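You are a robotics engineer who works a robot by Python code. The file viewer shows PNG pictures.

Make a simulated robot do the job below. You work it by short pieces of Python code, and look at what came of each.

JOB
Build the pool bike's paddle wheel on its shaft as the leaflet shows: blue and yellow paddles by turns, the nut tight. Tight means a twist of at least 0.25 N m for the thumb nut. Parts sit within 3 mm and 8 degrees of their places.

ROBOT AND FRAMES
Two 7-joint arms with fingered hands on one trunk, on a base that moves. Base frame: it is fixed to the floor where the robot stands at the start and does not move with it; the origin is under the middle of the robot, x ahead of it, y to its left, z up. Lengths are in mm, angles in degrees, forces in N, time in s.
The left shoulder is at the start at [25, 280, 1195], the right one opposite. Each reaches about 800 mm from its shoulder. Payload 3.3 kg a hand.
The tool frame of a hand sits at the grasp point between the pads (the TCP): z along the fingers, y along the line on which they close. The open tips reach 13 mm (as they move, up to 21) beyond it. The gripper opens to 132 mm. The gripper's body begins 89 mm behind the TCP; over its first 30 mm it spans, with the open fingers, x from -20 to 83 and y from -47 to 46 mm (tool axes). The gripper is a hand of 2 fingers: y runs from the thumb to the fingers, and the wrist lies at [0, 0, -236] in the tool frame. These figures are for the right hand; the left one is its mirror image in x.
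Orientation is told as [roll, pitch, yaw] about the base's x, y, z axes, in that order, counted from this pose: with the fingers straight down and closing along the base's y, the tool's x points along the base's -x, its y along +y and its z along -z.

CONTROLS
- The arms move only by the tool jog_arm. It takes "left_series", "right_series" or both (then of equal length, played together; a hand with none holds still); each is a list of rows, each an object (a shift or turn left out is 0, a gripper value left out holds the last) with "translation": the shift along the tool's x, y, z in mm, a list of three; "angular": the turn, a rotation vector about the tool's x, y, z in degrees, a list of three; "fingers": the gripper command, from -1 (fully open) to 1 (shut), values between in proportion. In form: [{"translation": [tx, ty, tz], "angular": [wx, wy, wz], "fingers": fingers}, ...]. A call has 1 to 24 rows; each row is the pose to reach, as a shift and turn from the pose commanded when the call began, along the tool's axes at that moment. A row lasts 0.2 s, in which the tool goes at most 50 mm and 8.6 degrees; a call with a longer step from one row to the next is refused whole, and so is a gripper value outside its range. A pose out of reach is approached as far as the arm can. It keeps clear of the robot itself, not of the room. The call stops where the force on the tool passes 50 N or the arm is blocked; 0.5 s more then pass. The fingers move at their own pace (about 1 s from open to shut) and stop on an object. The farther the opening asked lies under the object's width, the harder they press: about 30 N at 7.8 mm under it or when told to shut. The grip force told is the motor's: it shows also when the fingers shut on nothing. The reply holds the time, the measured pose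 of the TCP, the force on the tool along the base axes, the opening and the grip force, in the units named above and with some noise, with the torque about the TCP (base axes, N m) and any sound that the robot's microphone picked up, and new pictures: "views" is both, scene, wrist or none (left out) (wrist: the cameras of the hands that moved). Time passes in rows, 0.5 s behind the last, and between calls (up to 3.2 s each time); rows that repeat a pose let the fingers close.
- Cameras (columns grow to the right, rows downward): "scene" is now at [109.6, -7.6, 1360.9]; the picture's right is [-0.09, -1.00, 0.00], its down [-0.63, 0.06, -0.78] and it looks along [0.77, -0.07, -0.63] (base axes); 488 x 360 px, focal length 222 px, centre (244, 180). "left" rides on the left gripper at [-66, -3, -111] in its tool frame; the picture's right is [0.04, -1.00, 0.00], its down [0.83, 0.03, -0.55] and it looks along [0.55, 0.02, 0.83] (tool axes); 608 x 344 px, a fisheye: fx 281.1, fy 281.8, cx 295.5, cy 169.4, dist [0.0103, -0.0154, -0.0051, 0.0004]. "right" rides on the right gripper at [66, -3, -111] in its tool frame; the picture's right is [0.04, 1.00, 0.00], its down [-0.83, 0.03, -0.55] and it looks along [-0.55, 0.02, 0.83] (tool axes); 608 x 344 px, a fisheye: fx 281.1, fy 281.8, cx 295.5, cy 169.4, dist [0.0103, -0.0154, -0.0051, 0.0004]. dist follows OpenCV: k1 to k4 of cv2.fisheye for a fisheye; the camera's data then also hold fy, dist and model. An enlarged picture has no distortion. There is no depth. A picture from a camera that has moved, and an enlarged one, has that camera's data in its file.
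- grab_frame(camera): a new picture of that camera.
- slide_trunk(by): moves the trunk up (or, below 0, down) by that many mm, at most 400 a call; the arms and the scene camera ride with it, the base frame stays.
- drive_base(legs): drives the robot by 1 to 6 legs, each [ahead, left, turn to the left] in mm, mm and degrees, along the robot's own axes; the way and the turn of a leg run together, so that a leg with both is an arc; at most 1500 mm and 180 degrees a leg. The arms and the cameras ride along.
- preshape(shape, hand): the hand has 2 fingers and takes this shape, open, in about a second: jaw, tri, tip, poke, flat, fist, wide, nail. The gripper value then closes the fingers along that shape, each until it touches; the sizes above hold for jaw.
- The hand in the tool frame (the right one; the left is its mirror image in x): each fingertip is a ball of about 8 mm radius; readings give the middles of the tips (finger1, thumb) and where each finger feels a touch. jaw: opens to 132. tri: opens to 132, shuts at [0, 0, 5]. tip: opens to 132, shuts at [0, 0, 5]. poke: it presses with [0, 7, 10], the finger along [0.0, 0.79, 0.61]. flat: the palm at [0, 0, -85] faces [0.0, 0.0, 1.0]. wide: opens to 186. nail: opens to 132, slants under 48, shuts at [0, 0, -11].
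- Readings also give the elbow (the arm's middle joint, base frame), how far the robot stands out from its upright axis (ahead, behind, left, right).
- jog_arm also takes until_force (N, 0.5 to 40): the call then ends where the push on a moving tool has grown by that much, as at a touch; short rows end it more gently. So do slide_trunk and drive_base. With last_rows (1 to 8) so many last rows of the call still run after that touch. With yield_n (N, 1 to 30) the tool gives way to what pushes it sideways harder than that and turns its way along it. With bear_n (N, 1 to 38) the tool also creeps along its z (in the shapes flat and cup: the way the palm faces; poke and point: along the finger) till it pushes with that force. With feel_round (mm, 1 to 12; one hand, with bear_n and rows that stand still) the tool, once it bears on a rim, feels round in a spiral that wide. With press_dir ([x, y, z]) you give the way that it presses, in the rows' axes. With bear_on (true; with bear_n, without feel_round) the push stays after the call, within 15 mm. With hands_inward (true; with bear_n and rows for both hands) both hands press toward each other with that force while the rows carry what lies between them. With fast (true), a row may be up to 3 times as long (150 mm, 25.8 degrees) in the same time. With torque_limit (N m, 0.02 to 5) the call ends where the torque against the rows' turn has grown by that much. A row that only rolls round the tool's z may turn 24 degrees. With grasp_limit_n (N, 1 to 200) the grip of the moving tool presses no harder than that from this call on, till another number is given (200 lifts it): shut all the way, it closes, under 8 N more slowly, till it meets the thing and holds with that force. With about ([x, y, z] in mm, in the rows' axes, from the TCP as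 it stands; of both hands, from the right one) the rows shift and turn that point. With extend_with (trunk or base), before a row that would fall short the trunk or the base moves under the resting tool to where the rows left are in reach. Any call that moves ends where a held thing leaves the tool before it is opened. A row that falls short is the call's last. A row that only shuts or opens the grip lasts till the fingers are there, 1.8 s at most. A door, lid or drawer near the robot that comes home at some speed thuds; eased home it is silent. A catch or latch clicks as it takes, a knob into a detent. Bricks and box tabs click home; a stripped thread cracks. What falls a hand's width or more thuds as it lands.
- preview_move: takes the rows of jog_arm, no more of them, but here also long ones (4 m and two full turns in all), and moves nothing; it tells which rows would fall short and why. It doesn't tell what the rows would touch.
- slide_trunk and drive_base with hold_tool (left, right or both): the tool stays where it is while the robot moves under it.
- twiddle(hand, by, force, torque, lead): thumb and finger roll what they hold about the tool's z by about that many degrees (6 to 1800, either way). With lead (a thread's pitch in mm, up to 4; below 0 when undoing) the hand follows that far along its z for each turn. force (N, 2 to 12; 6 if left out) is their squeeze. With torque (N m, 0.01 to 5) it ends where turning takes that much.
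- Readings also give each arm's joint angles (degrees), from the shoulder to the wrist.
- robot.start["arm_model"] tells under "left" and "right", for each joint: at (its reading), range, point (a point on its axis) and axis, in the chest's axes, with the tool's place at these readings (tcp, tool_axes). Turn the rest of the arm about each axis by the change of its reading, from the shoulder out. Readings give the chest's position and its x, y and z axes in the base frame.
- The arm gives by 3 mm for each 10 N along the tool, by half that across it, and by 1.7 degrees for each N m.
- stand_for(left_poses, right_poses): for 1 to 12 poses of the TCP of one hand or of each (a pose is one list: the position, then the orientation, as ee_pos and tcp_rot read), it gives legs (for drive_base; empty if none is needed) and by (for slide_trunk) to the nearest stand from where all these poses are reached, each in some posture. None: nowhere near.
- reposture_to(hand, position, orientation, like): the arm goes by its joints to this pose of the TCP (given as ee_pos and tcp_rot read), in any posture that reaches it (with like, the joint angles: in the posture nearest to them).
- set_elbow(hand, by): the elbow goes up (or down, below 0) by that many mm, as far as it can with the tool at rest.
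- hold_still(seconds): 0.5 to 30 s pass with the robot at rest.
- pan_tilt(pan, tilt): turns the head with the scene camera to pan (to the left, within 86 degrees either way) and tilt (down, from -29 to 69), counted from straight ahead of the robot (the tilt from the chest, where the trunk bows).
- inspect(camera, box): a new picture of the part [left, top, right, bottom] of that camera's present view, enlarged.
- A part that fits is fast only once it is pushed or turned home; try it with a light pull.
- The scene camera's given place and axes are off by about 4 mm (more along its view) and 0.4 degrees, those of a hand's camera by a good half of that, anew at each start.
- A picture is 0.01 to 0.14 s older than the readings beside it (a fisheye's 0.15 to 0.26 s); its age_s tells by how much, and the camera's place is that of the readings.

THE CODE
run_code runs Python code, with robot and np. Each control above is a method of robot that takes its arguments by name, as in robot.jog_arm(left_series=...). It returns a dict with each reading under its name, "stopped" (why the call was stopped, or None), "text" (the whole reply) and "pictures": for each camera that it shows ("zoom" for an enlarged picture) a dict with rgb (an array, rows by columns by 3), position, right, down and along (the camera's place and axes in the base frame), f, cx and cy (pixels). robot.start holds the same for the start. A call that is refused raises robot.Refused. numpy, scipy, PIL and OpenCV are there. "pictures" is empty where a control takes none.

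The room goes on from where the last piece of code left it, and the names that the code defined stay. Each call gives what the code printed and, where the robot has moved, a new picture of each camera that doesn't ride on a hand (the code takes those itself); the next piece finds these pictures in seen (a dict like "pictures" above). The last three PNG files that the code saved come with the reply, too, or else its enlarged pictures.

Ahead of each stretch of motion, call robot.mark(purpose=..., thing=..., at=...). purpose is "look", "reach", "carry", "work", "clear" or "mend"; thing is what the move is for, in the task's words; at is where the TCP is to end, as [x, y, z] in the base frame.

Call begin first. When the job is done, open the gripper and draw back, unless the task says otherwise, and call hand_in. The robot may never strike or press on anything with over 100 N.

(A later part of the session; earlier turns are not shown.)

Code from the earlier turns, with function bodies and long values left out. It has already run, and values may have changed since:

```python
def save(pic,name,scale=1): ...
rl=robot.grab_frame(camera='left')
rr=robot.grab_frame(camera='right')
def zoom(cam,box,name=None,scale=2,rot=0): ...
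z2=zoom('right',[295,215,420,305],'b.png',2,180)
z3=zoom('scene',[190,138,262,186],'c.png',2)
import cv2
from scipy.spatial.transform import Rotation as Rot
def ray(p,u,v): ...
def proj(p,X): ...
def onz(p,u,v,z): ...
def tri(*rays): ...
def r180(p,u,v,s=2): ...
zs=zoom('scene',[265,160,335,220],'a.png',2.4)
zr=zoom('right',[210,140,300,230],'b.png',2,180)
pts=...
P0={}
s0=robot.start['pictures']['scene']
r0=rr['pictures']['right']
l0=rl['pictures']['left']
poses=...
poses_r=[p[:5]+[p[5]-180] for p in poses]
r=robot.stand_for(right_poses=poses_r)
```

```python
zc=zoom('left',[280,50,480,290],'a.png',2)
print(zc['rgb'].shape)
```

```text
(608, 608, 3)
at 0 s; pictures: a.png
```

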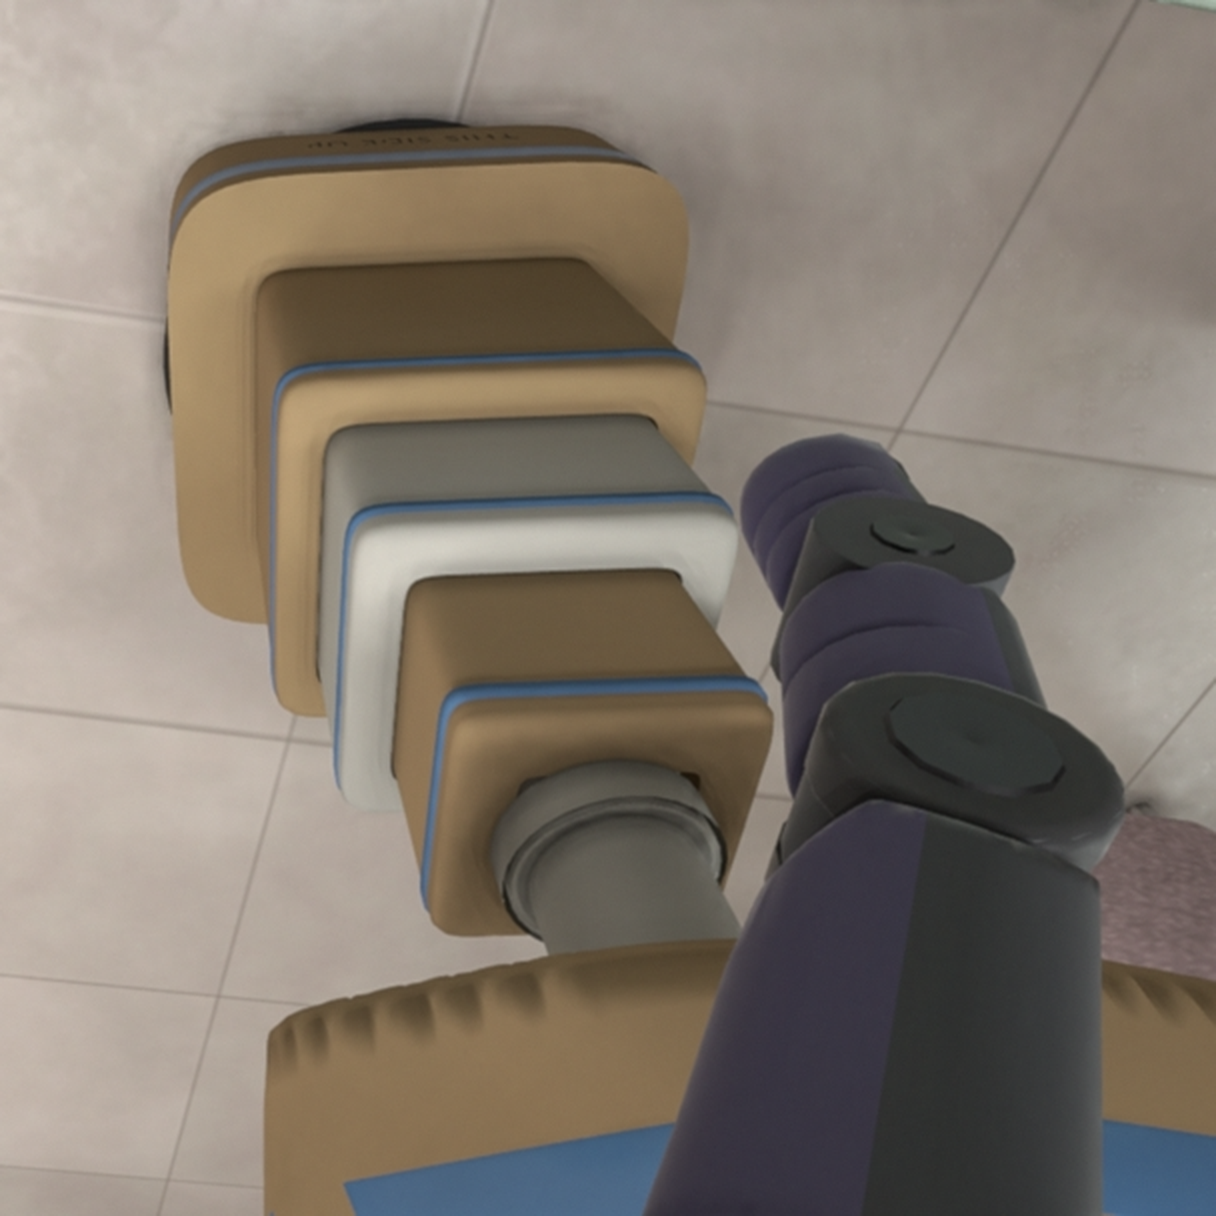

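```python
from scipy.optimize import brentq, least_squares
for n,L,Rr,F in [('base',(170,270),(688,240),(430,165)),('b1',(273,410),(706,385),(480,358)),('b2',(343,550),(737,530),(540,500)),('b3',(440,730),(772,720),(600,686))]:
    f=lambda z: onz(zc,L[0]/2,L[1]/2,z)[1]+onz(zc,Rr[0]/2,Rr[1]/2,z)[1]
    z=brentq(f,-300,1250); print(n,z,onz(zc,L[0]/2,L[1]/2,z),onz(zc,Rr[0]/2,Rr[1]/2,z),onz(zc,F[0]/2,F[1]/2,z))
for z in (850,900,950,1000): print(z,onz(zc,270/2,1030/2,z),onz(zc,600/2,950/2,z))
AM=robot.start['arm_model']
def fk(hand,q):
    m=AM[hand]; R=np.eye(3); t=np.zeros(3); pts=[]
    for i in range(7):
        Ri=Rot.from_rotvec(np.radians(q[i]-m['at'][i])*np.array(m['axis'][i])/np.linalg.norm(m['axis'][i])).as_matrix()
        p=np.array(m['point'][i]); pts.append(R@p+t)
        t=t+R@(p-Ri@p); R=R@Ri
    return R@np.array(m['tcp'])+t, R@np.array(m['tool_axes']).T, np.array(pts)
p,R,pts=fk('left',AM['left']['at']); print(p,R,pts)
print(np.linalg.norm(pts[3]-pts[1]),np.linalg.norm(pts[5]-pts[3]))
for q4 in (2,10,20,40,60,90):
    q=list(AM['left']['at']); q[3]=q4; p,R,pts=fk('left',q); print(q4,np.linalg.norm(pts[5]-pts[1]))
```

```text
base 209.9222750446046 [169.46 244.14 209.92] [ 177.43 -244.14  209.92] [255.12   4.21 209.92]
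b1 472.0205906890833 [137.72 165.3  472.02] [ 144.54 -165.3   472.02] [173.5    9.72 472.02]
b2 632.450438330077 [105.85 130.18 632.45] [ 110.44 -130.18  632.45] [138.53   3.47 632.45]
b3 787.0474496640331 [ 77.4   93.49 787.05] [ 76.95 -93.49 787.05] [105.46   7.83 787.05]
850 [-104.9   193.52  850.  ] [-38.55   3.49 850.  ]
900 [-34.91 197.63 900.  ] [ 23.73  29.7  900.  ]
950 [ 35.08 201.74 950.  ] [ 86.    55.91 950.  ]
1000 [ 105.06  205.86 1000.  ] [ 148.27   82.12 1000.  ]
[417.8 232.6 -10.7] [[-1.    0.    0.03]
 [ 0.    1.    0.  ]
 [-0.03  0.   -1.  ]] [[ 15.5 213.9   0.9]
 [ 15.5 280.    0.9]
 [ 63.9 285.6  73.4]
 [195.8 280.9 231.3]
 [368.5 182.4 253.1]
 [410.3 232.5 225.5]
 [412.  232.5 170.6]]
292.5629163103212 219.9692023897891
2 503.5156601320155
10 505.68128268344674
20 505.0868781256199
40 492.9493288280429
60 466.6211841415078
90 402.73531080841997
at 0 s; pictures: none, as the robot has not moved
```

```python
import time
R0=np.diag([-1.,1,-1])
def RT(rpy): return Rot.from_euler('xyz',rpy,degrees=True).as_matrix()@R0
def RPY(R): return Rot.from_matrix(R@R0.T).as_euler('xyz',degrees=True)
def Rz(a): return Rot.from_euler('z',a,degrees=True).as_matrix()
def rod(ax,a):
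    K=np.array([[0,-ax[2],ax[1]],[ax[2],0,-ax[0]],[-ax[1],ax[0],0]]); return np.eye(3)+np.sin(a)*K+(1-np.cos(a))*K@K
MM={h:dict(at=np.array(AM[h]['at']),ax=np.array([np.array(a)/np.linalg.norm(a) for a in AM[h]['axis']]),pt=np.array(AM[h]['point']),rg=np.array(AM[h]['range']),tcp=np.array(AM[h]['tcp']),ta=np.array(AM[h]['tool_axes']).T) for h in AM}
def fkj(h,q):
    m=MM[h]; R=np.eye(3); t=np.zeros(3); P=np.zeros((7,3)); A=np.zeros((7,3))
    for i in range(7):
        Ri=rod(m['ax'][i],np.radians(q[i]-m['at'][i])); p=m['pt'][i]
        P[i]=R@p+t; A[i]=R@m['ax'][i]; t=t+R@(p-Ri@p); R=R@Ri
    x=R@m['tcp']+t
    J=np.vstack([np.cross(A,x-P).T/200,A.T])
    return x,R@m['ta'],P,J
def ik(h,x,R,q0,n=60):
    m=MM[h]; q=np.array(q0,float); mid=m['rg'].mean(1); hw=(m['rg'][:,1]-m['rg'][:,0])/2
    for it in range(n):
        xx,RR,P,J=fkj(h,q)
        e=np.r_[(x-xx)/200,Rot.from_matrix(R@RR.T).as_rotvec()]
        Jp=J.T@np.linalg.inv(J@J.T+1e-3*np.eye(6))
        g=-((q-mid)/hw)**5*0.15*(it<n-8)
        dq=Jp@e+(np.eye(7)-Jp@J)@g
        dq*=min(1,0.3/(np.abs(dq).max()+1e-9))
        q=np.clip(q+np.degrees(dq),m['rg'][:,0],m['rg'][:,1])
    return q,np.linalg.norm(e[:3])*200+np.degrees(np.linalg.norm(e[3:])),P
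TY=-11.2; S0=np.array([603,-214,0.])
def tf(x,y,z): return S0+Rz(TY)@np.array([x,y,z])
CA=np.array(robot.start['chest axes']).T; CP=np.array([10.6,0,1194.2])
def tochest(st,X,R):
    pos,hd,dz=st
    Rb=Rz(hd); return CA.T@(Rb.T@(X-pos)-CP-[0,0,dz]), CA.T@Rb.T@R
jobs=[('hub',110,315,885,0),('nut',232,286,878,0),('cap',189,178,870,0),('pL',0,435,915,0),('pR',0,215,905,0),('pLup',0,435,1000,0),('sh',0,0,1020,0)]
for a in (30,90,150,-30,-90,-150): jobs.append(('s%d'%a,58*np.cos(np.radians(a)),58*np.sin(np.radians(a)),960,a))
for st_ in [(-350,-44,-25,0),(-350,-44,-25,60),(-350,-100,-25,0),(-350,0,-25,0),(-350,-60,-15,0),(-370,-20,-35,0)]:
    st=(tf(st_[0],st_[1],0),TY+st_[2],st_[3]); print(st_,st[0])
    for n,x,y,z,a in jobs:
        X,R=tochest(st,tf(x,y,z),RT([0,0,180+TY+a]))
        best=None
        for q7 in (-100,100):
            q,e,P=ik('left',X,R,[120,50,-100,80,-40,70,q7],40)
            mg=np.min(np.minimum(q-MM['left']['rg'][:,0],MM['left']['rg'][:,1]-q))
            if best is None or (e-mg*.01)<best[0]: best=(e-mg*.01,q,e,mg,P[3])
        print('  ',n,best[1].round(),round(best[2],1),round(best[3]),best[4].round())
```

```text
(-350, -44, -25, 0) [ 251.12 -189.18    0.  ]
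   hub [ 109.   87. -109.  109.  -84.    0.   48.] 26.4 0 [ 61. 569.   7.]
   nut [ 105.   61. -118.   69.  -77.   12.   33.] 0.0 7 [178. 521.  32.]
   cap [ 105.   55. -117.   91.  -74.    8.   60.] 0.0 10 [202. 502.  38.]
   pL [ 50. 123. -69. 121. -66.  11.  29.] 0.0 18 [-83. 538.  98.]
   pR [ 121.   77. -118.  144.  -84.    4.   96.] 27.4 0 [ 98. 558.  36.]
   pLup [ 140.   76. -111.    5.  -10.  115. -172.] 552.6 0 [ 55. 566.  46.]
   sh [ 133.   27. -108.  127.  -68.   30.  125.] 0.0 16 [221. 386. 180.]
   s30 [ 122.   33. -114.  123.  -71.   18.  142.] 0.0 13 [239. 419. 129.]
   s90 [ 126.   37. -113.  139.  -69.   17. -145.] 0.0 5 [224. 433. 138.]
   s150 [ 125.   26. -108.  144.  -64.   16.  -68.] 0.0 0 [243. 384. 152.]
   s-30 [ 121.   22. -115.  113.  -67.   21.   84.] 0.0 17 [260. 364. 138.]
   s-90 [ 123.   14. -113.  117.  -64.   21.   37.] 0.0 20 [264. 326. 149.]
   s-150 [ 123.   16. -107.  132.  -64.   18.   -9.] 0.0 12 [261. 333. 152.]
(-350, -44, -25, 60) [ 251.12 -189.18    0.  ]
   hub [  91.   85. -105.  106.  -75.   -4.   45.] 0.0 9 [ 69. 568.  -6.]
   nut [  92.   59. -112.   65.  -71.    9.   32.] 0.0 13 [186. 517.  -4.]
   cap [  92.   54. -111.   85.  -69.    2.   57.] 0.0 15 [210. 499.  -2.]
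   pL [ 59. 117. -85. 117. -62.   2.  26.] 0.0 22 [-74. 553.  57.]
   pR [  98.   76. -113.  143.  -79.  -12.   90.] 0.0 1 [111. 557.   4.]
   pLup [ 49. 126. -63. 121. -69.  15.  29.] 0.0 15 [-88. 532. 108.]
   sh [ 123.   25. -111.  129.  -67.   18.  127.] 0.0 15 [251. 381. 142.]
   s30 [ 111.   33. -114.  121.  -70.    7.  141.] 0.0 14 [260. 418.  83.]
   s90 [ 114.   35. -117.  137.  -68.    3. -147.] 0.0 7 [251. 427.  93.]
   s150 [ 114.   23. -114.  142.  -65.    2.  -70.] 0.0 2 [274. 369. 104.]
   s-30 [ 111.   21. -115.  111.  -67.   11.   83.] 0.0 17 [281. 363.  91.]
   s-90 [ 113.   13. -115.  116.  -64.   10.   36.] 0.0 20 [287. 320. 102.]
   s-150 [ 113.   13. -111.  130.  -65.    5.  -11.] 0.0 14 [287. 321. 103.]
(-350, -100, -25, 0) [ 240.24 -244.11    0.  ]
   hub [ 93.  93. -92. 101. -84.  -0.  34.] 37.5 0 [ 31. 572.   1.]
   nut [ 105.   64. -118.   61.  -79.   13.   21.] 0.0 5 [163. 532.  26.]
   cap [ 106.   63. -116.   90.  -76.    6.   51.] 0.0 8 [169. 527.  31.]
   pL [ 51. 124. -74. 108. -66.  15.  15.] 0.0 18 [-89. 537.  95.]
   pR [ 89.  93. -80. 144. -84.   6.  78.] 66.0 0 [ 28. 572.   6.]
   pLup [ 149.   83. -110.    9.   -5.  115. -172.] 541.1 0 [ 34. 572.  16.]
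   sh [ 136.   38. -109.  137.  -71.   30.  123.] 0.0 7 [194. 437. 171.]
   s30 [ 125.   45. -116.  130.  -74.   17.  138.] 0.0 10 [206. 466. 121.]
   s90 [ 129.   49. -115.  144.  -73.   17. -151.] 12.9 0 [185. 485. 123.]
   s150 [ 129.   39. -110.  144.  -66.   17.  -72.] 63.9 0 [211. 442. 146.]
   s-30 [ 123.   33. -116.  122.  -70.   18.   82.] 0.0 14 [239. 415. 133.]
   s-90 [ 123.   25. -111.  129.  -67.   18.   37.] 0.0 15 [252. 379. 142.]
   s-150 [ 129.   25. -112.  143.  -60.   16.   -9.] 0.0 1 [237. 377. 166.]
(-350, 0, -25, 0) [ 259.67 -146.02    0.  ]
   hub [ 111.   80. -114.  114.  -84.    1.   58.] 4.3 0 [ 91. 562.  18.]
   nut [ 105.   56. -118.   73.  -76.   12.   41.] 0.0 8 [196. 508.  36.]
   cap [ 104.   47. -117.   89.  -73.    9.   66.] 0.0 11 [228. 477.  43.]
   pL [ 47. 121. -63. 129. -67.   9.  41.] 0.0 15 [-69. 543.  97.]
   pR [ 119.   64. -119.  144.  -78.    3.  107.] 25.9 0 [153. 531.  62.]
   pLup [ 168.  101. -125.   88.   36.  115. -154.] 398.8 0 [ 25. 570. -37.]
   sh [ 131.   18. -108.  118.  -67.   30.  125.] 0.0 17 [236. 345. 182.]
   s30 [ 120.   25. -113.  115.  -70.   19.  143.] 0.0 14 [258. 379. 131.]
   s90 [ 125.   28. -113.  132.  -66.   17. -143.] 0.0 12 [243. 392. 146.]
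   s150 [ 124.   18. -107.  135.  -64.   17.  -69.] 0.0 9 [257. 345. 153.]
   s-30 [ 120.   13. -115.  103.  -66.   23.   84.] 0.0 18 [271. 322. 137.]
   s-90 [ 122.    6. -113.  107.  -63.   24.   35.] 0.0 21 [269. 285. 147.]
   s-150 [ 126.    7. -111.  122.  -58.   21.  -11.] 0.0 22 [257. 289. 165.]
(-350, -60, -15, 0) [ 248.01 -204.88    0.  ]
   hub [ 110.   68. -118.   97.  -79.    6.   43.] 0.0 5 [146. 539.  36.]
   nut [ 100.   37. -124.   44.  -74.   25.   24.] 0.0 10 [261. 436.  29.]
   cap [ 102.   37. -118.   74.  -71.   14.   52.] 0.0 13 [261. 434.  42.]
   pL [ 59. 101. -57. 110. -84.   6.  26.] 33.0 0 [ -3. 571.  29.]
   pR [ 117.   63. -118.  137.  -78.    4.   86.] 0.0 6 [158. 528.  60.]
   pLup [ 142.   80. -140.   50.   72.  115. -172.] 324.7 0 [ 79. 562.  44.]
   sh [ 131.   18. -109.  117.  -67.   31.  114.] 0.0 17 [236. 344. 182.]
   s30 [ 120.   23. -114.  111.  -69.   20.  131.] 0.0 15 [261. 369. 132.]
   s90 [ 125.   28. -116.  128.  -65.   18. -157.] 0.0 15 [242. 392. 148.]
   s150 [ 124.   20. -108.  135.  -64.   17.  -82.] 0.0 9 [255. 356. 151.]
   s-30 [ 120.   11. -115.  101.  -66.   24.   74.] 0.0 18 [272. 312. 137.]
   s-90 [ 122.    6. -113.  107.  -62.   24.   26.] 0.0 22 [268. 282. 148.]
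   s-150 [ 122.   10. -107.  123.  -64.   19.  -21.] 0.0 20 [266. 302. 151.]
(-370, -20, -35, 0) [ 236.16 -161.75    0.  ]
   hub [ 67. 101. -71. 115. -83.   2.  50.] 0.0 1 [ -8. 571.  21.]
   nut [ 107.   76. -114.   76.  -82.    6.   35.] 0.0 2 [111. 556.  19.]
   cap [ 106.   68. -115.   97.  -78.    4.   63.] 0.0 6 [145. 541.  27.]
   pL [ 60. 135. -81. 123. -66.  10.  27.] 0.0 12 [-143.  506.   97.]
   pR [101.  91. -90. 144. -84.   8.  98.] 84.5 0 [ 38. 572.   6.]
   pLup [ 170.   93. -136.  136.  -84.   56. -172.] 425.4 0 [ 36. 572.  -3.]
   sh [ 134.   35. -110.  132.  -71.   30.  131.] 0.0 12 [204. 424. 173.]
   s30 [ 124.   43. -116.  128.  -74.   17.  147.] 0.0 10 [212. 460. 121.]
   s90 [ 128.   46. -114.  144.  -72.   17. -139.] 0.1 0 [199. 470. 128.]
   s150 [ 127.   33. -109.  144.  -66.   16.  -62.] 28.5 0 [228. 417. 148.]
   s-30 [ 122.   31. -116.  118.  -70.   19.   89.] 0.0 14 [242. 410. 132.]
   s-90 [ 123.   23. -114.  121.  -66.   19.   42.] 0.0 18 [255. 369. 144.]
   s-150 [ 123.   23. -108.  136.  -66.   17.   -3.] 0.0 8 [252. 370. 148.]
at 0 s; pictures: none, as the robot has not moved
```

```python
jobs=[('hub',110,315,885,0),('nut',232,286,878,0),('cap',189,178,870,0),('pL',0,435,915,0),('pR',0,215,905,0),('pLup',0,435,1000,0),('pRup',0,215,1000,0),('sh',0,0,1040,0),('sh0',0,0,925,0)]
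for a in (30,90,150,-30,-90,-150): jobs.append(('s%d'%a,58*np.cos(np.radians(a)),58*np.sin(np.radians(a)),945,a))
def evalstand(st_,verbose=False):
    st=(tf(st_[0],st_[1],0),TY+st_[2],st_[3]); worst=1e9; wn=None
    for n,x,y,z,a in jobs:
        X,R=tochest(st,tf(x,y,z),RT([0,0,180+TY+a]))
        best=None
        for q7 in ((60,) if not n.startswith('s') else ((80+a+180)%360-180,)):
            q,e,P=ik('left',X,R,[100,50,-110,90,-70,10,np.clip(q7,-160,160)],30)
            mg=np.min(np.minimum(q-MM['left']['rg'][:,0],MM['left']['rg'][:,1]-q)[:6])
            if q[3]<30: mg=min(mg,(q[3]-15)/2)
            s=mg-e
        if verbose: print('  ',n,q.round(),round(e,1),round(mg),P[3].round())
        if s<worst: worst,wn=s,n
    return worst,wn
t=time.time(); res=[]
for xs in (-345,-375):
  for ys in (-20,30,80,130):
    for hd in (-10,-17,-24):
        for dz in (0,50,100):
            res.append((evalstand((xs,ys,hd,dz)),(xs,ys,hd,dz)))
res.sort(key=lambda r:-r[0][0])
for r in res[:20]: print(r)
print(time.time()-t)
evalstand(res[0][1],True)
```

```text
((np.float64(-28.766170164786264), 's90'), (-375, -20, -24, 100))
((np.float64(-30.821480189515697), 's90'), (-375, -20, -24, 50))
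((np.float64(-32.711805691821176), 's90'), (-345, -20, -17, 50))
((np.float64(-34.820538900139304), 's90'), (-345, -20, -24, 100))
((np.float64(-35.615588098565006), 's90'), (-345, -20, -17, 100))
((np.float64(-36.28561423755344), 's90'), (-345, -20, -24, 0))
((np.float64(-37.72770033505318), 'pRup'), (-345, -20, -24, 50))
((np.float64(-44.0239056737882), 's90'), (-345, 30, -24, 50))
((np.float64(-44.46354895500481), 's90'), (-345, 30, -10, 100))
((np.float64(-46.276099826604195), 's90'), (-375, 30, -24, 50))
((np.float64(-47.18710274719032), 's90'), (-375, 30, -24, 100))
((np.float64(-47.36752589149235), 'pLup'), (-375, -20, -17, 100))
((np.float64(-47.49614789630971), 's90'), (-375, 80, -17, 100))
((np.float64(-48.49699697299813), 's90'), (-345, 30, -10, 50))
((np.float64(-49.67102476260394), 's90'), (-345, 30, -10, 0))
((np.float64(-50.120569819845215), 's90'), (-345, 30, -24, 100))
((np.float64(-52.155108483948624), 's90'), (-345, 30, -17, 100))
((np.float64(-52.52143934135762), 'pLup'), (-345, -20, -10, 100))
((np.float64(-55.24710282757633), 's90'), (-375, 80, -17, 0))
((np.float64(-58.22075288255914), 's90'), (-375, 80, -24, 100))
31.57377552986145
   hub [  81.   74. -103.   95.  -68.   -5.   45.] 0.0 16 [120. 552. -21.]
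   nut [  83.   45. -110.   43.  -67.   14.   26.] 0.0 17 [236. 468. -36.]
   cap [  83.   43. -107.   67.  -67.    3.   50.] 0.0 17 [246. 457. -33.]
   pL [ 72. 105. -96. 112. -65.  -4.  29.] 0.0 19 [-33. 568.  13.]
   pR [  87.   67. -109.  130.  -73.  -16.   85.] 0.0 11 [154. 537. -16.]
   pLup [ 50. 113. -64. 119. -72.   7.  34.] 0.0 12 [-48. 557.  70.]
   pRup [ 115.   68. -116.  141.  -81.    3.   95.] 0.0 3 [140. 541.  46.]
   sh [ 117.   21. -112.  118.  -68.   16.  119.] 0.0 16 [270. 360. 121.]
   sh0 [  96.   20. -113.  110.  -68.   -3.  113.] 0.0 16 [298. 354.  22.]
   s30 [  99.   28. -112.  106.  -70.    1.  131.] 0.0 14 [284. 392.  33.]
   s90 [ 88.  34. -97. 121. -84.  -7. 172.] 28.8 0 [273. 419.  -8.]
   s150 [ 101.   20. -115.  127.  -67.   -5.  -82.] 0.0 17 [294. 358.  45.]
   s-30 [  99.   16. -114.   95.  -68.    6.   72.] 0.0 16 [300. 335.  37.]
   s-90 [ 100.    9. -113.   99.  -67.    5.   24.] 0.0 17 [305. 300.  41.]
   s-150 [ 101.   10. -113.  115.  -66.   -1.  -23.] 0.0 18 [303. 307.  46.]
at 0 s; pictures: none, as the robot has not moved
```

```python
def evalstand(st_,verbose=False):
    st=(tf(st_[0],st_[1],0),TY+st_[2],st_[3]); worst=1e9; wn=None
    for n,x,y,z,a in jobs:
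        X,R=tochest(st,tf(x,y,z),RT([0,0,180+TY+a]))
        q7=60 if not n.startswith('s') else (110+a+180)%360-180
        q,e,P=ik('left',X,R,[100,50,-110,90,-70,10,np.clip(q7,-160,160)],30)
        mg=np.min(np.minimum(q-MM['left']['rg'][:,0],MM['left']['rg'][:,1]-q))
        if q[3]<40: mg=min(mg,(q[3]-20)/2)
        s=mg-e
        if verbose: print('  ',n,q.round(),round(e,1),round(mg),P[3].round())
        if s<worst: worst,wn=s,n
    return round(worst,1),wn
res=[]
for xs in (-355,-375,-395):
  for ys in (-20,20,60):
    for hd in (-18,-24,-30):
        for dz in (70,110,150):
            res.append((evalstand((xs,ys,hd,dz)),(xs,ys,hd,dz)))
res.sort(key=lambda r:-r[0][0])
for r in res[:14]: print(r)
evalstand(res[0][1],True)
```

```text
((np.float64(8.2), 'nut'), (-395, 60, -30, 150))
((np.float64(7.3), 'pRup'), (-355, 60, -24, 150))
((np.float64(6.6), 'pRup'), (-395, 20, -30, 150))
((np.float64(5.7), 'pRup'), (-395, 60, -30, 110))
((np.float64(5.5), 'nut'), (-375, 20, -24, 150))
((np.float64(5.3), 'pRup'), (-375, 20, -24, 110))
((np.float64(5.2), 'nut'), (-375, 60, -24, 150))
((np.float64(4.7), 'pRup'), (-375, 60, -30, 150))
((np.float64(4.2), 'pRup'), (-355, 20, -24, 150))
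((np.float64(4.2), 'nut'), (-375, -20, -24, 150))
((np.float64(3.6), 'pRup'), (-395, -20, -30, 150))
((np.float64(3.6), 'pRup'), (-395, 60, -30, 70))
((np.float64(3.5), 'pRup'), (-375, -20, -24, 110))
((np.float64(3.2), 'pRup'), (-395, 20, -30, 110))
   hub [  71.   68. -101.   93.  -60.   -9.   53.] 0.0 24 [142. 539. -48.]
   nut [  75.   40. -108.   36.  -62.   14.   32.] 0.0 8 [245. 447. -70.]
   cap [  75.   35. -105.   53.  -63.    3.   51.] 0.0 21 [261. 423. -71.]
   pL [  65.   99. -104.  117.  -52.  -13.   43.] 0.0 27 [ -4. 572.   2.]
   pR [  76.   56. -107.  120.  -68.  -22.   91.] 0.0 16 [193. 506. -51.]
   pLup [ 67. 108. -85. 127. -71.  -5.  49.] 0.0 13 [-40. 566.  27.]
   pRup [ 101.   58. -114.  134.  -75.   -8.  105.] 0.0 9 [191. 513.  24.]
   sh [ 107.   14. -113.  102.  -68.   11.  117.] 0.0 16 [294. 326.  77.]
   sh0 [  86.   13. -111.   90.  -68.   -5.  106.] 0.0 16 [304. 320. -27.]
   s30 [  89.   21. -109.   88.  -70.   -2.  127.] 0.0 14 [297. 358. -13.]
   s90 [  95.   22. -119.  107.  -62.   -5. -158.] 0.0 14 [295. 367.  11.]
   s150 [  91.   14. -114.  109.  -67.   -8.  -87.] 0.0 17 [304. 328.  -3.]
   s-30 [  90.    8. -112.   73.  -68.    5.   66.] 0.0 16 [307. 296. -11.]
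   s-90 [  90.    2. -112.   76.  -68.    4.   15.] 0.0 16 [307. 263. -10.]
   s-150 [  91.    5. -113.   94.  -67.   -2.  -31.] 0.0 17 [308. 277.  -5.]
at 0 s; pictures: none, as the robot has not moved
```

```python
print(evalstand((-375,40,-26,130),True))
B=tf(-375,40,0); th=TY-26
al=Rz(-th/2)@B/np.sinc(th/360)
print(B,th,al)
robot.mark(purpose='reach',thing='hub',at=[772,74,885])
r=robot.slide_trunk(by=130); print(r['text'])
r=robot.drive_base(legs=[[float(al[0]),float(al[1]),th]]); print(r['text']); last=r
```

```text
hub [  76.   68. -102.   96.  -64.   -9.   54.] 0.0 20 [147. 539. -38.]
   nut [  78.   42. -107.   45.  -64.   11.   33.] 0.0 20 [245. 453. -54.]
   cap [  79.   35. -106.   61.  -65.    2.   54.] 0.0 19 [263. 425. -56.]
   pL [  69.  100. -102.  119.  -58.  -12.   41.] 0.0 25 [ -8. 572.   3.]
   pR [  81.   55. -110.  125.  -70.  -21.   94.] 0.0 14 [202. 502. -36.]
   pLup [ 64. 107. -76. 128. -75.  -1.  48.] 0.0 9 [-35. 566.  33.]
   pRup [ 106.   56. -116.  138.  -75.   -4.  106.] 0.0 6 [196. 506.  42.]
   sh [ 111.   12. -112.  106.  -68.   13.  119.] 0.0 16 [290. 315.  96.]
   sh0 [  90.   11. -112.   96.  -68.   -3.  110.] 0.0 16 [306. 309.  -7.]
   s30 [  93.   19. -111.   94.  -70.   -0.  131.] 0.0 14 [300. 348.   5.]
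   s90 [  98.   20. -118.  111.  -63.   -4. -155.] 0.0 17 [296. 357.  27.]
   s150 [  95.   12. -115.  114.  -67.   -6.  -84.] 0.0 17 [306. 313.  18.]
   s-30 [  93.    7. -113.   79.  -68.    6.   69.] 0.0 16 [308. 288.   8.]
   s-90 [  94.   -0. -113.   82.  -68.    5.   19.] 0.0 16 [307. 253.   9.]
   s-150 [  95.    2. -113.  100.  -67.   -1.  -27.] 0.0 17 [307. 264.  15.]
(np.float64(5.8), 'pRup')
[ 242.91 -101.92    0.  ] -37.2 [267.41 -19.46   0.  ]
clock: 2.1
left_ee_pos: [432.0, 232.9, 1297.7]
left_tcp_rot: [0.0, 0.2, 0.0]
left_wrist_force: [-0.1, -0.1, -0.8]
left_torque: [-0.02, -0.01, 0.0]
left_grip_width: 131.8
left_grasp_force: 0.1
left_shape: jaw
left_fingertips: [[0.2, 73.5, 5.2], [-0.3, -75.5, 5.3]]
left_joint angles: [146.4, 2.5, -146.0, 67.6, -75.0, 69.2, -135.8]
left_elbow: [201.2, 272.9, 1553.1]
right_ee_pos: [381.8, -147.3, 1288.8]
right_tcp_rot: [-0.1, 0.2, 0.0]
right_wrist_force: [0.2, 0.3, -0.2]
right_torque: [0.01, 0.02, -0.03]
right_grip_width: 131.9
right_grasp_force: 0.2
right_shape: jaw
right_fingertips: [[0.5, 73.7, 4.7], [-0.2, -73.3, 4.8]]
right_joint angles: [144.5, 4.3, -119.1, 77.8, -84.1, 57.0, 61.9]
right_elbow: [202.0, -280.1, 1554.5]
trunk travel left (down, up): [-606.0, 155.0]
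robot x, y, heading: [-0.9, 0.5, 0.4]
stands out: [523.0, 280.0, 347.0, 347.0]
chest position: [5.8, -0.2, 1322.8]
chest axes: [[1.0, 0.0, -0.0084], [0.0, 1.0, -0.0002], [0.0084, 0.0002, 1.0]]
head pan, tilt: [-5.2, 38.8]
clock: 5.2
left_ee_pos: [727.5, -176.3, 1298.7]
left_tcp_rot: [0.0, 0.1, -37.0]
left_wrist_force: [-0.5, -0.1, 0.3]
left_torque: [-0.01, 0.0, 0.02]
left_grip_width: 131.8
left_grasp_force: 0.1
left_shape: jaw
left_fingertips: [[0.2, 73.5, 5.2], [-0.3, -75.5, 5.3]]
left_joint angles: [146.4, 2.5, -146.1, 67.5, -75.0, 69.3, -135.9]
left_elbow: [570.8, -2.0, 1552.2]
right_ee_pos: [459.3, -449.1, 1289.6]
right_tcp_rot: [-0.2, 0.1, -37.0]
right_wrist_force: [-0.1, -0.3, 0.4]
right_torque: [-0.03, 0.02, -0.02]
right_grip_width: 131.9
right_grasp_force: 0.0
right_shape: jaw
right_fingertips: [[0.5, 73.7, 4.7], [-0.2, -73.3, 4.8]]
right_joint angles: [144.4, 4.1, -119.2, 77.6, -84.1, 57.1, 61.7]
right_elbow: [238.4, -446.2, 1553.5]
trunk travel left (down, up): [-605.0, 156.0]
robot x, y, heading: [242.5, -104.2, -37.1]
stands out: [524.0, 289.0, 347.0, 346.0]
chest position: [247.2, -104.2, 1323.6]
chest axes: [[0.799, -0.6013, -0.0084], [0.6013, 0.799, -0.0002], [0.0069, -0.0049, 1.0]]
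head pan, tilt: [-5.2, 38.8]
at 5 s; pictures: scene
```

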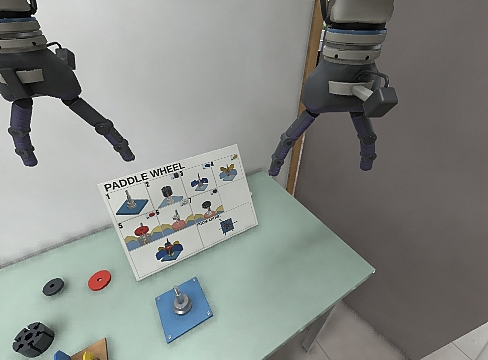

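```python
z=zoom('scene',[95,140,265,280],'a.png',2.5)
z=zoom('scene',[140,150,250,215],'b.png',2.5)
z=zoom('scene',[150,190,260,270],'c.png',2.5)
```

```text
at 5 s; pictures: a.png, b.png, c.png
```

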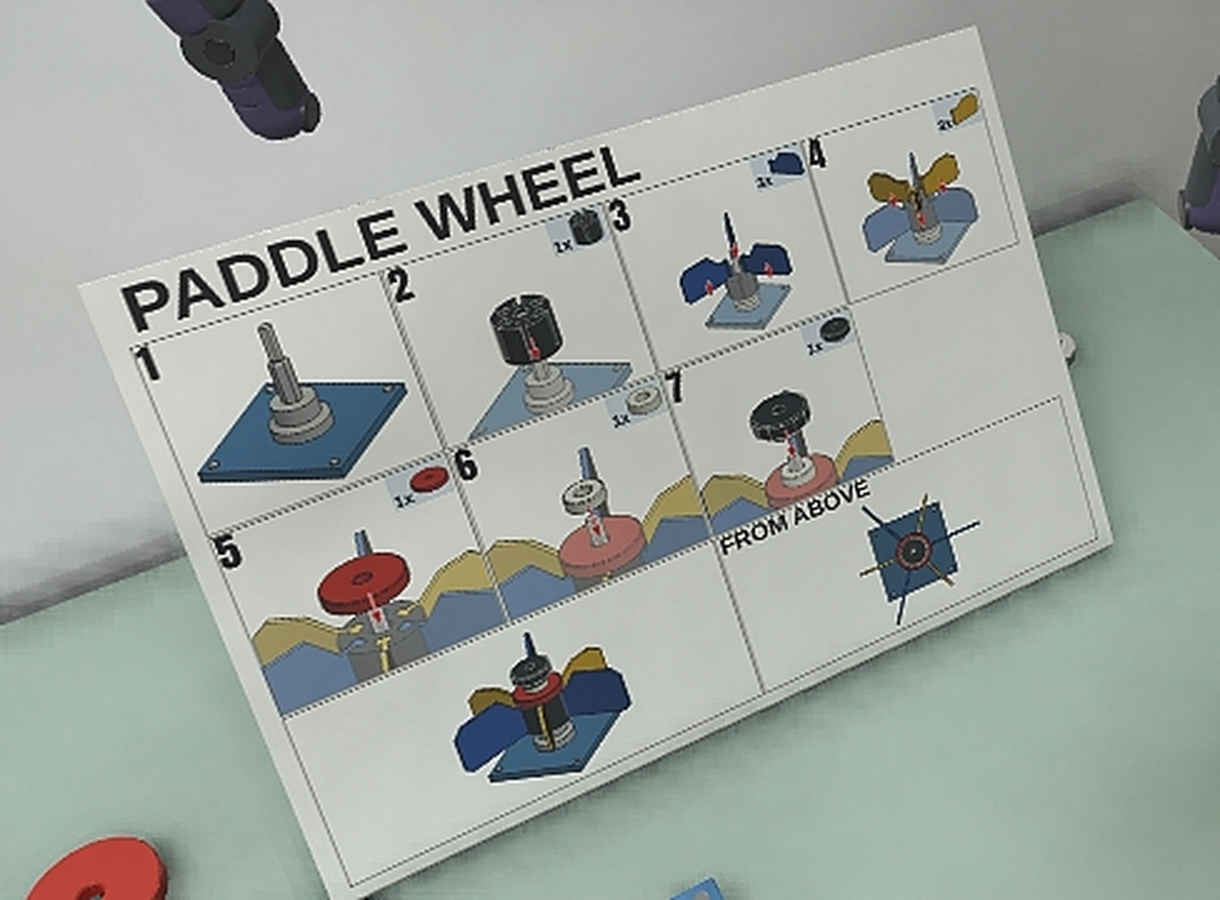

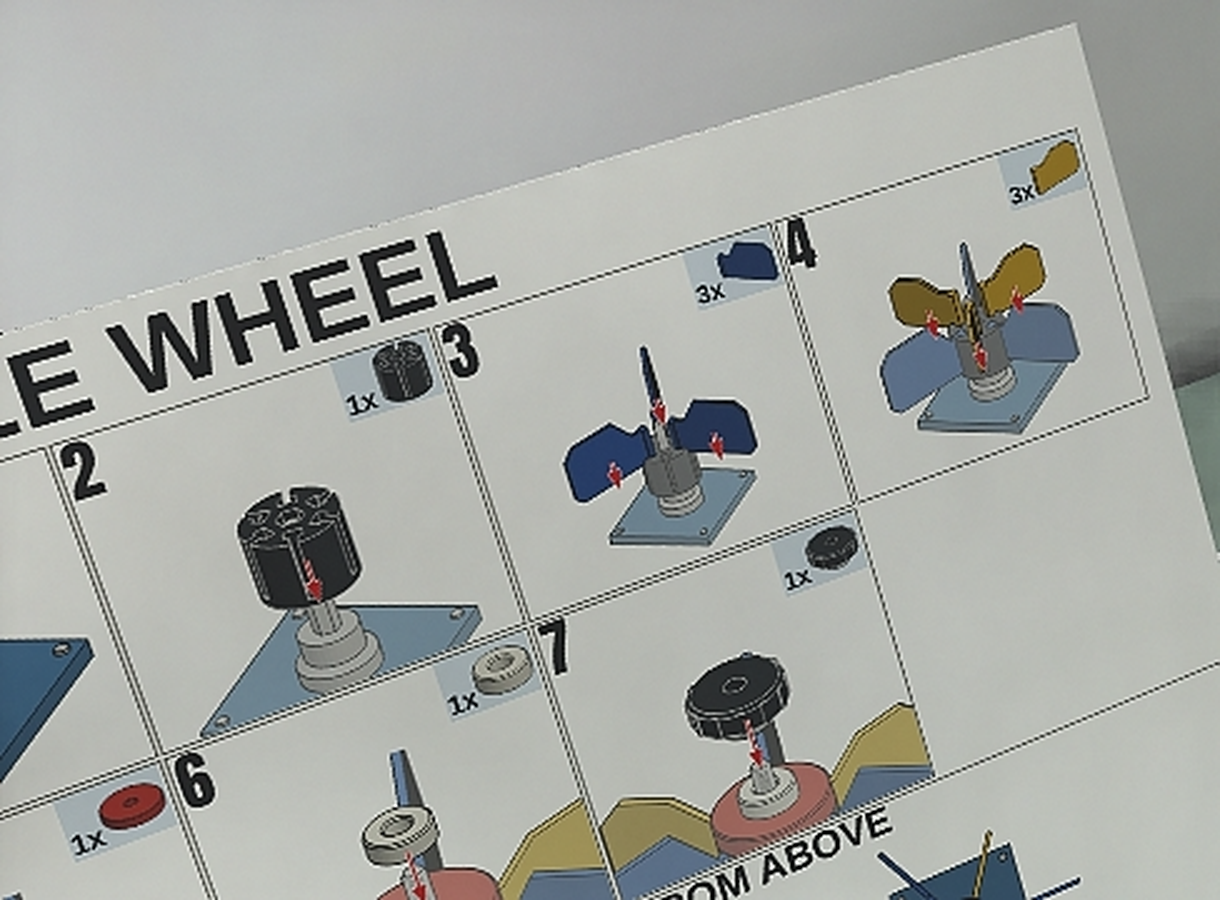

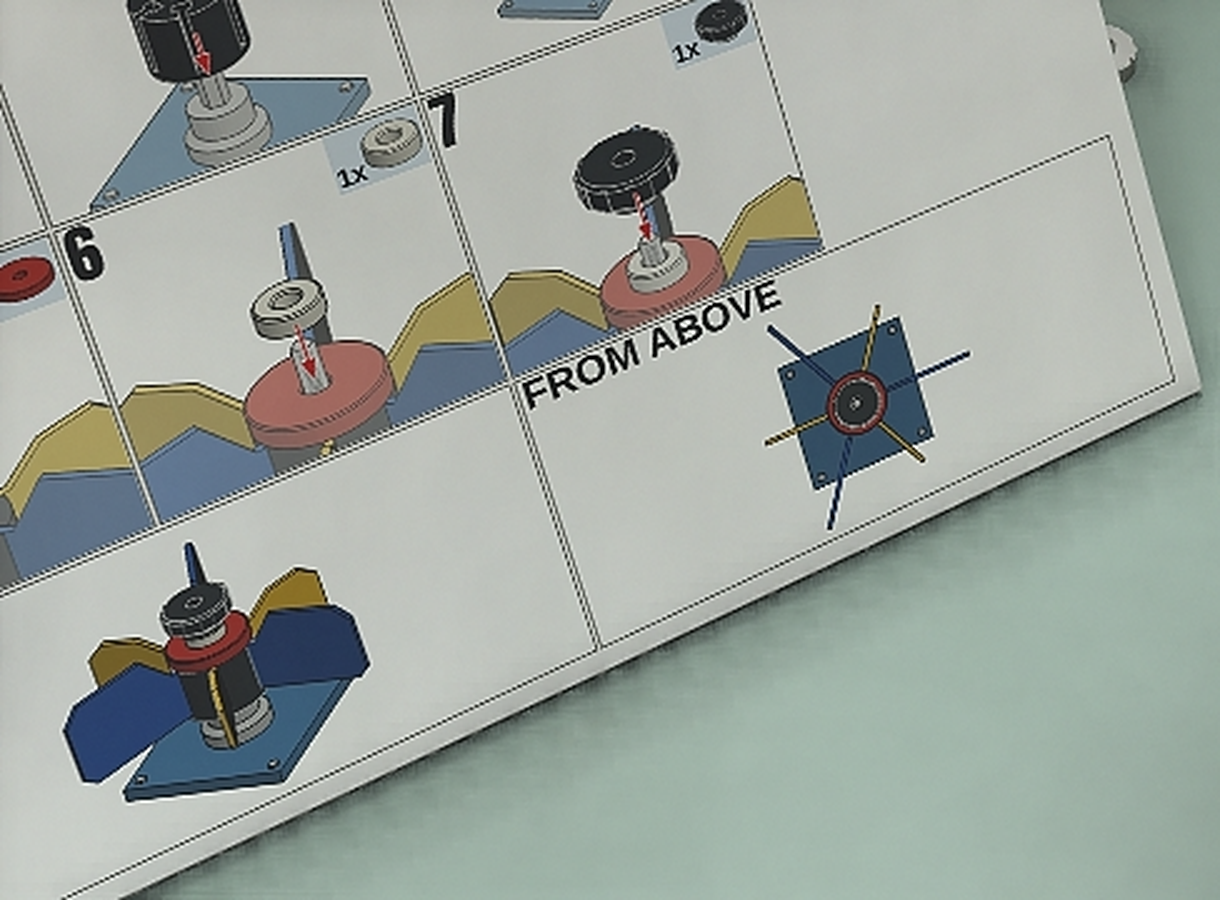

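```python
rl=robot.grab_frame(camera='left'); rr=robot.grab_frame(camera='right')
l1=rl['pictures']['left']; r1=rr['pictures']['right']; s1=seen['scene']
save(l1,'l.png',2); save(r1,'r.png',2)
zw=zoom('scene',[225,170,285,215],'c.png',2)
```

```text
at 5 s; pictures: l.png, r.png, c.png
```

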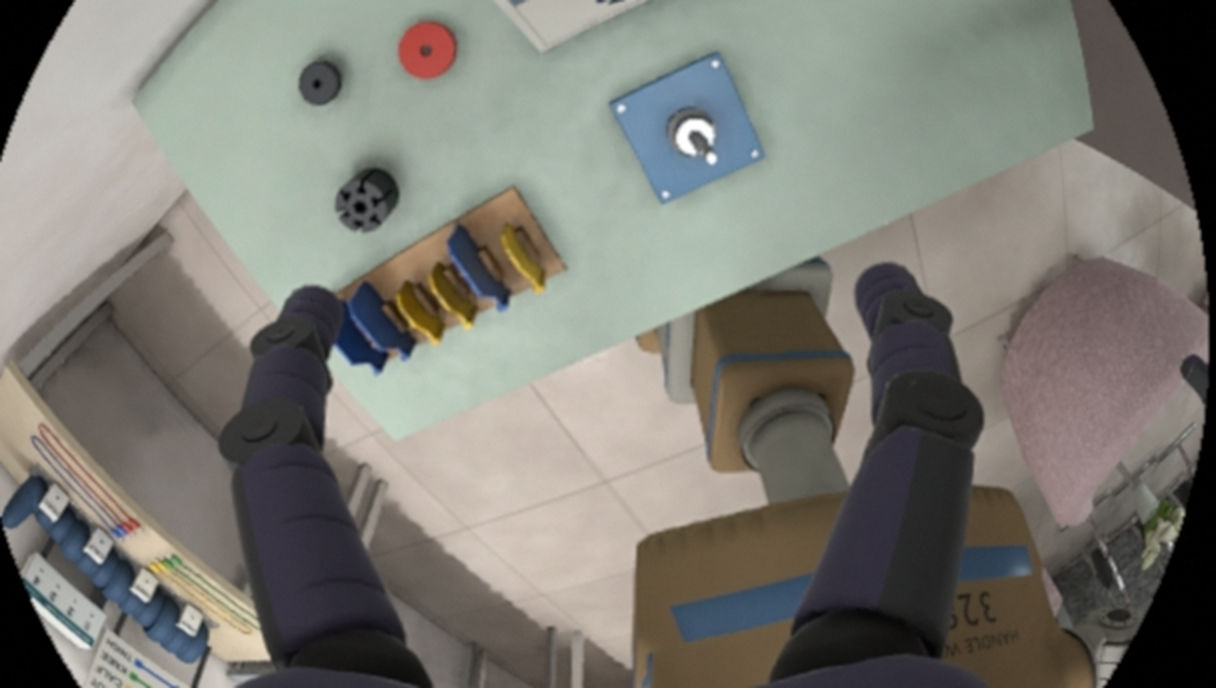

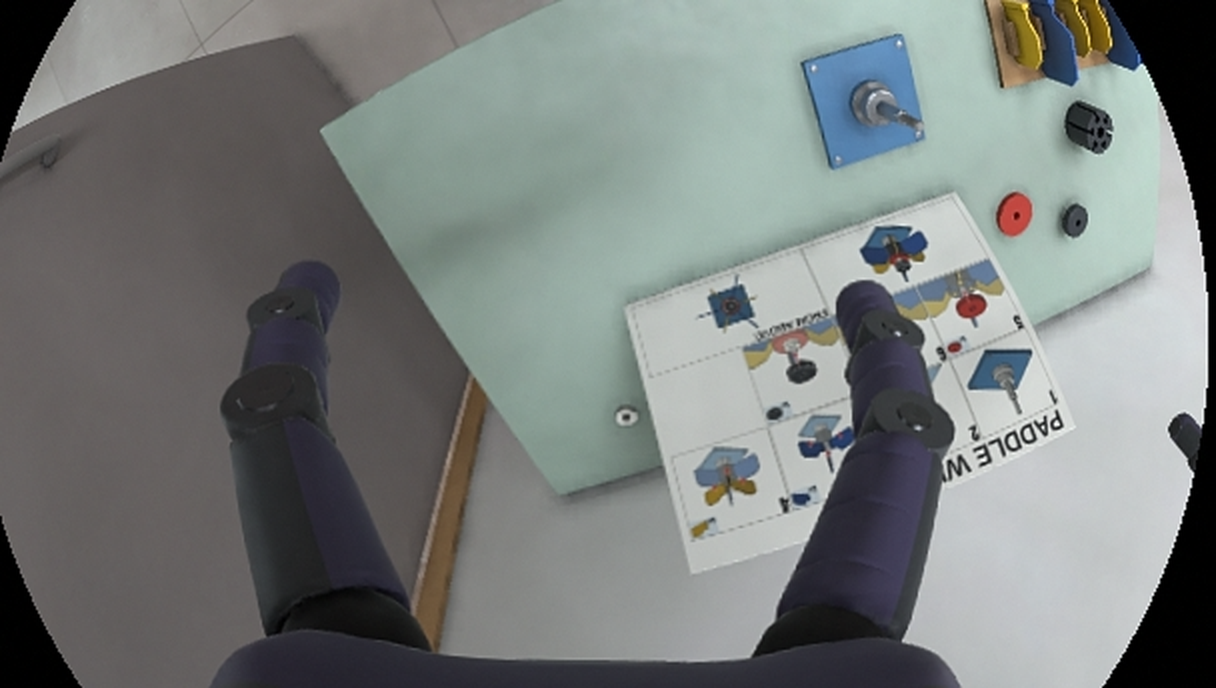

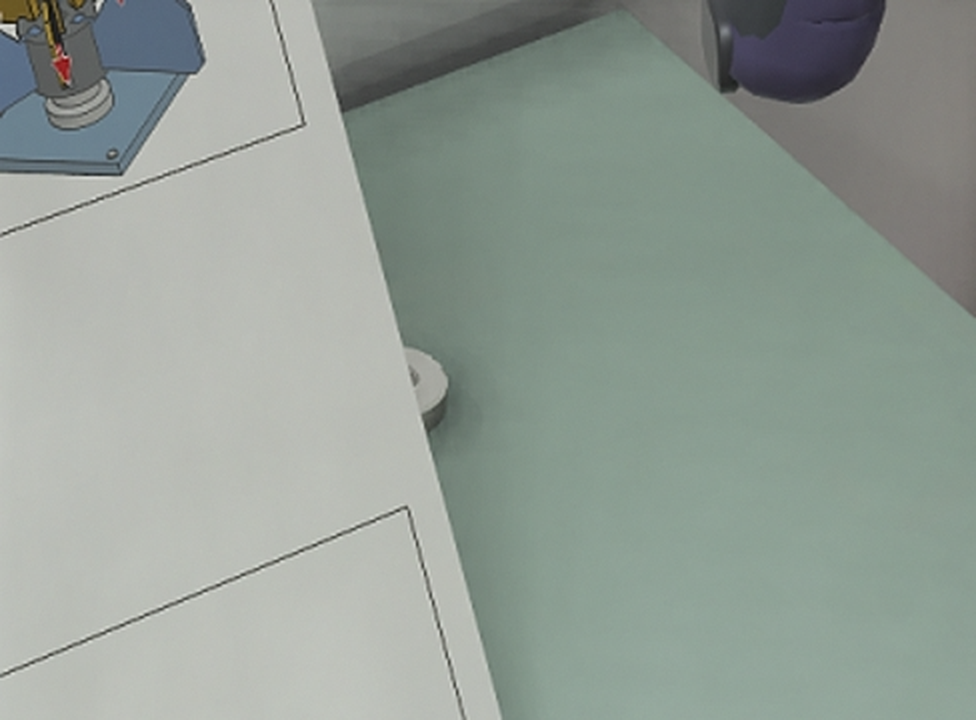

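```python
def sq(cam,X,half,name=None,scale=2,rot=0):
    p=robot.grab_frame(camera=cam)['pictures'][cam]
    u,v=proj(p,X); h,w=p['rgb'].shape[:2]
    hx=half; hy=half if cam!='scene' else half*360/488
    box=[int(round(max(0,u-hx))),int(round(max(0,v-hy))),int(round(min(w,u+hx))),int(round(min(h,v+hy)))]
    return zoom(cam,box,name,scale,rot)
A_l=sq('left',[603,-214,890],45,'a.png')
A_r=sq('right',[603,-214,900],45,'b.png')
A_s=sq('scene',[603,-214,890],45,'c.png',2.5)
```

```text
at 5 s; pictures: a.png, b.png, c.png
```

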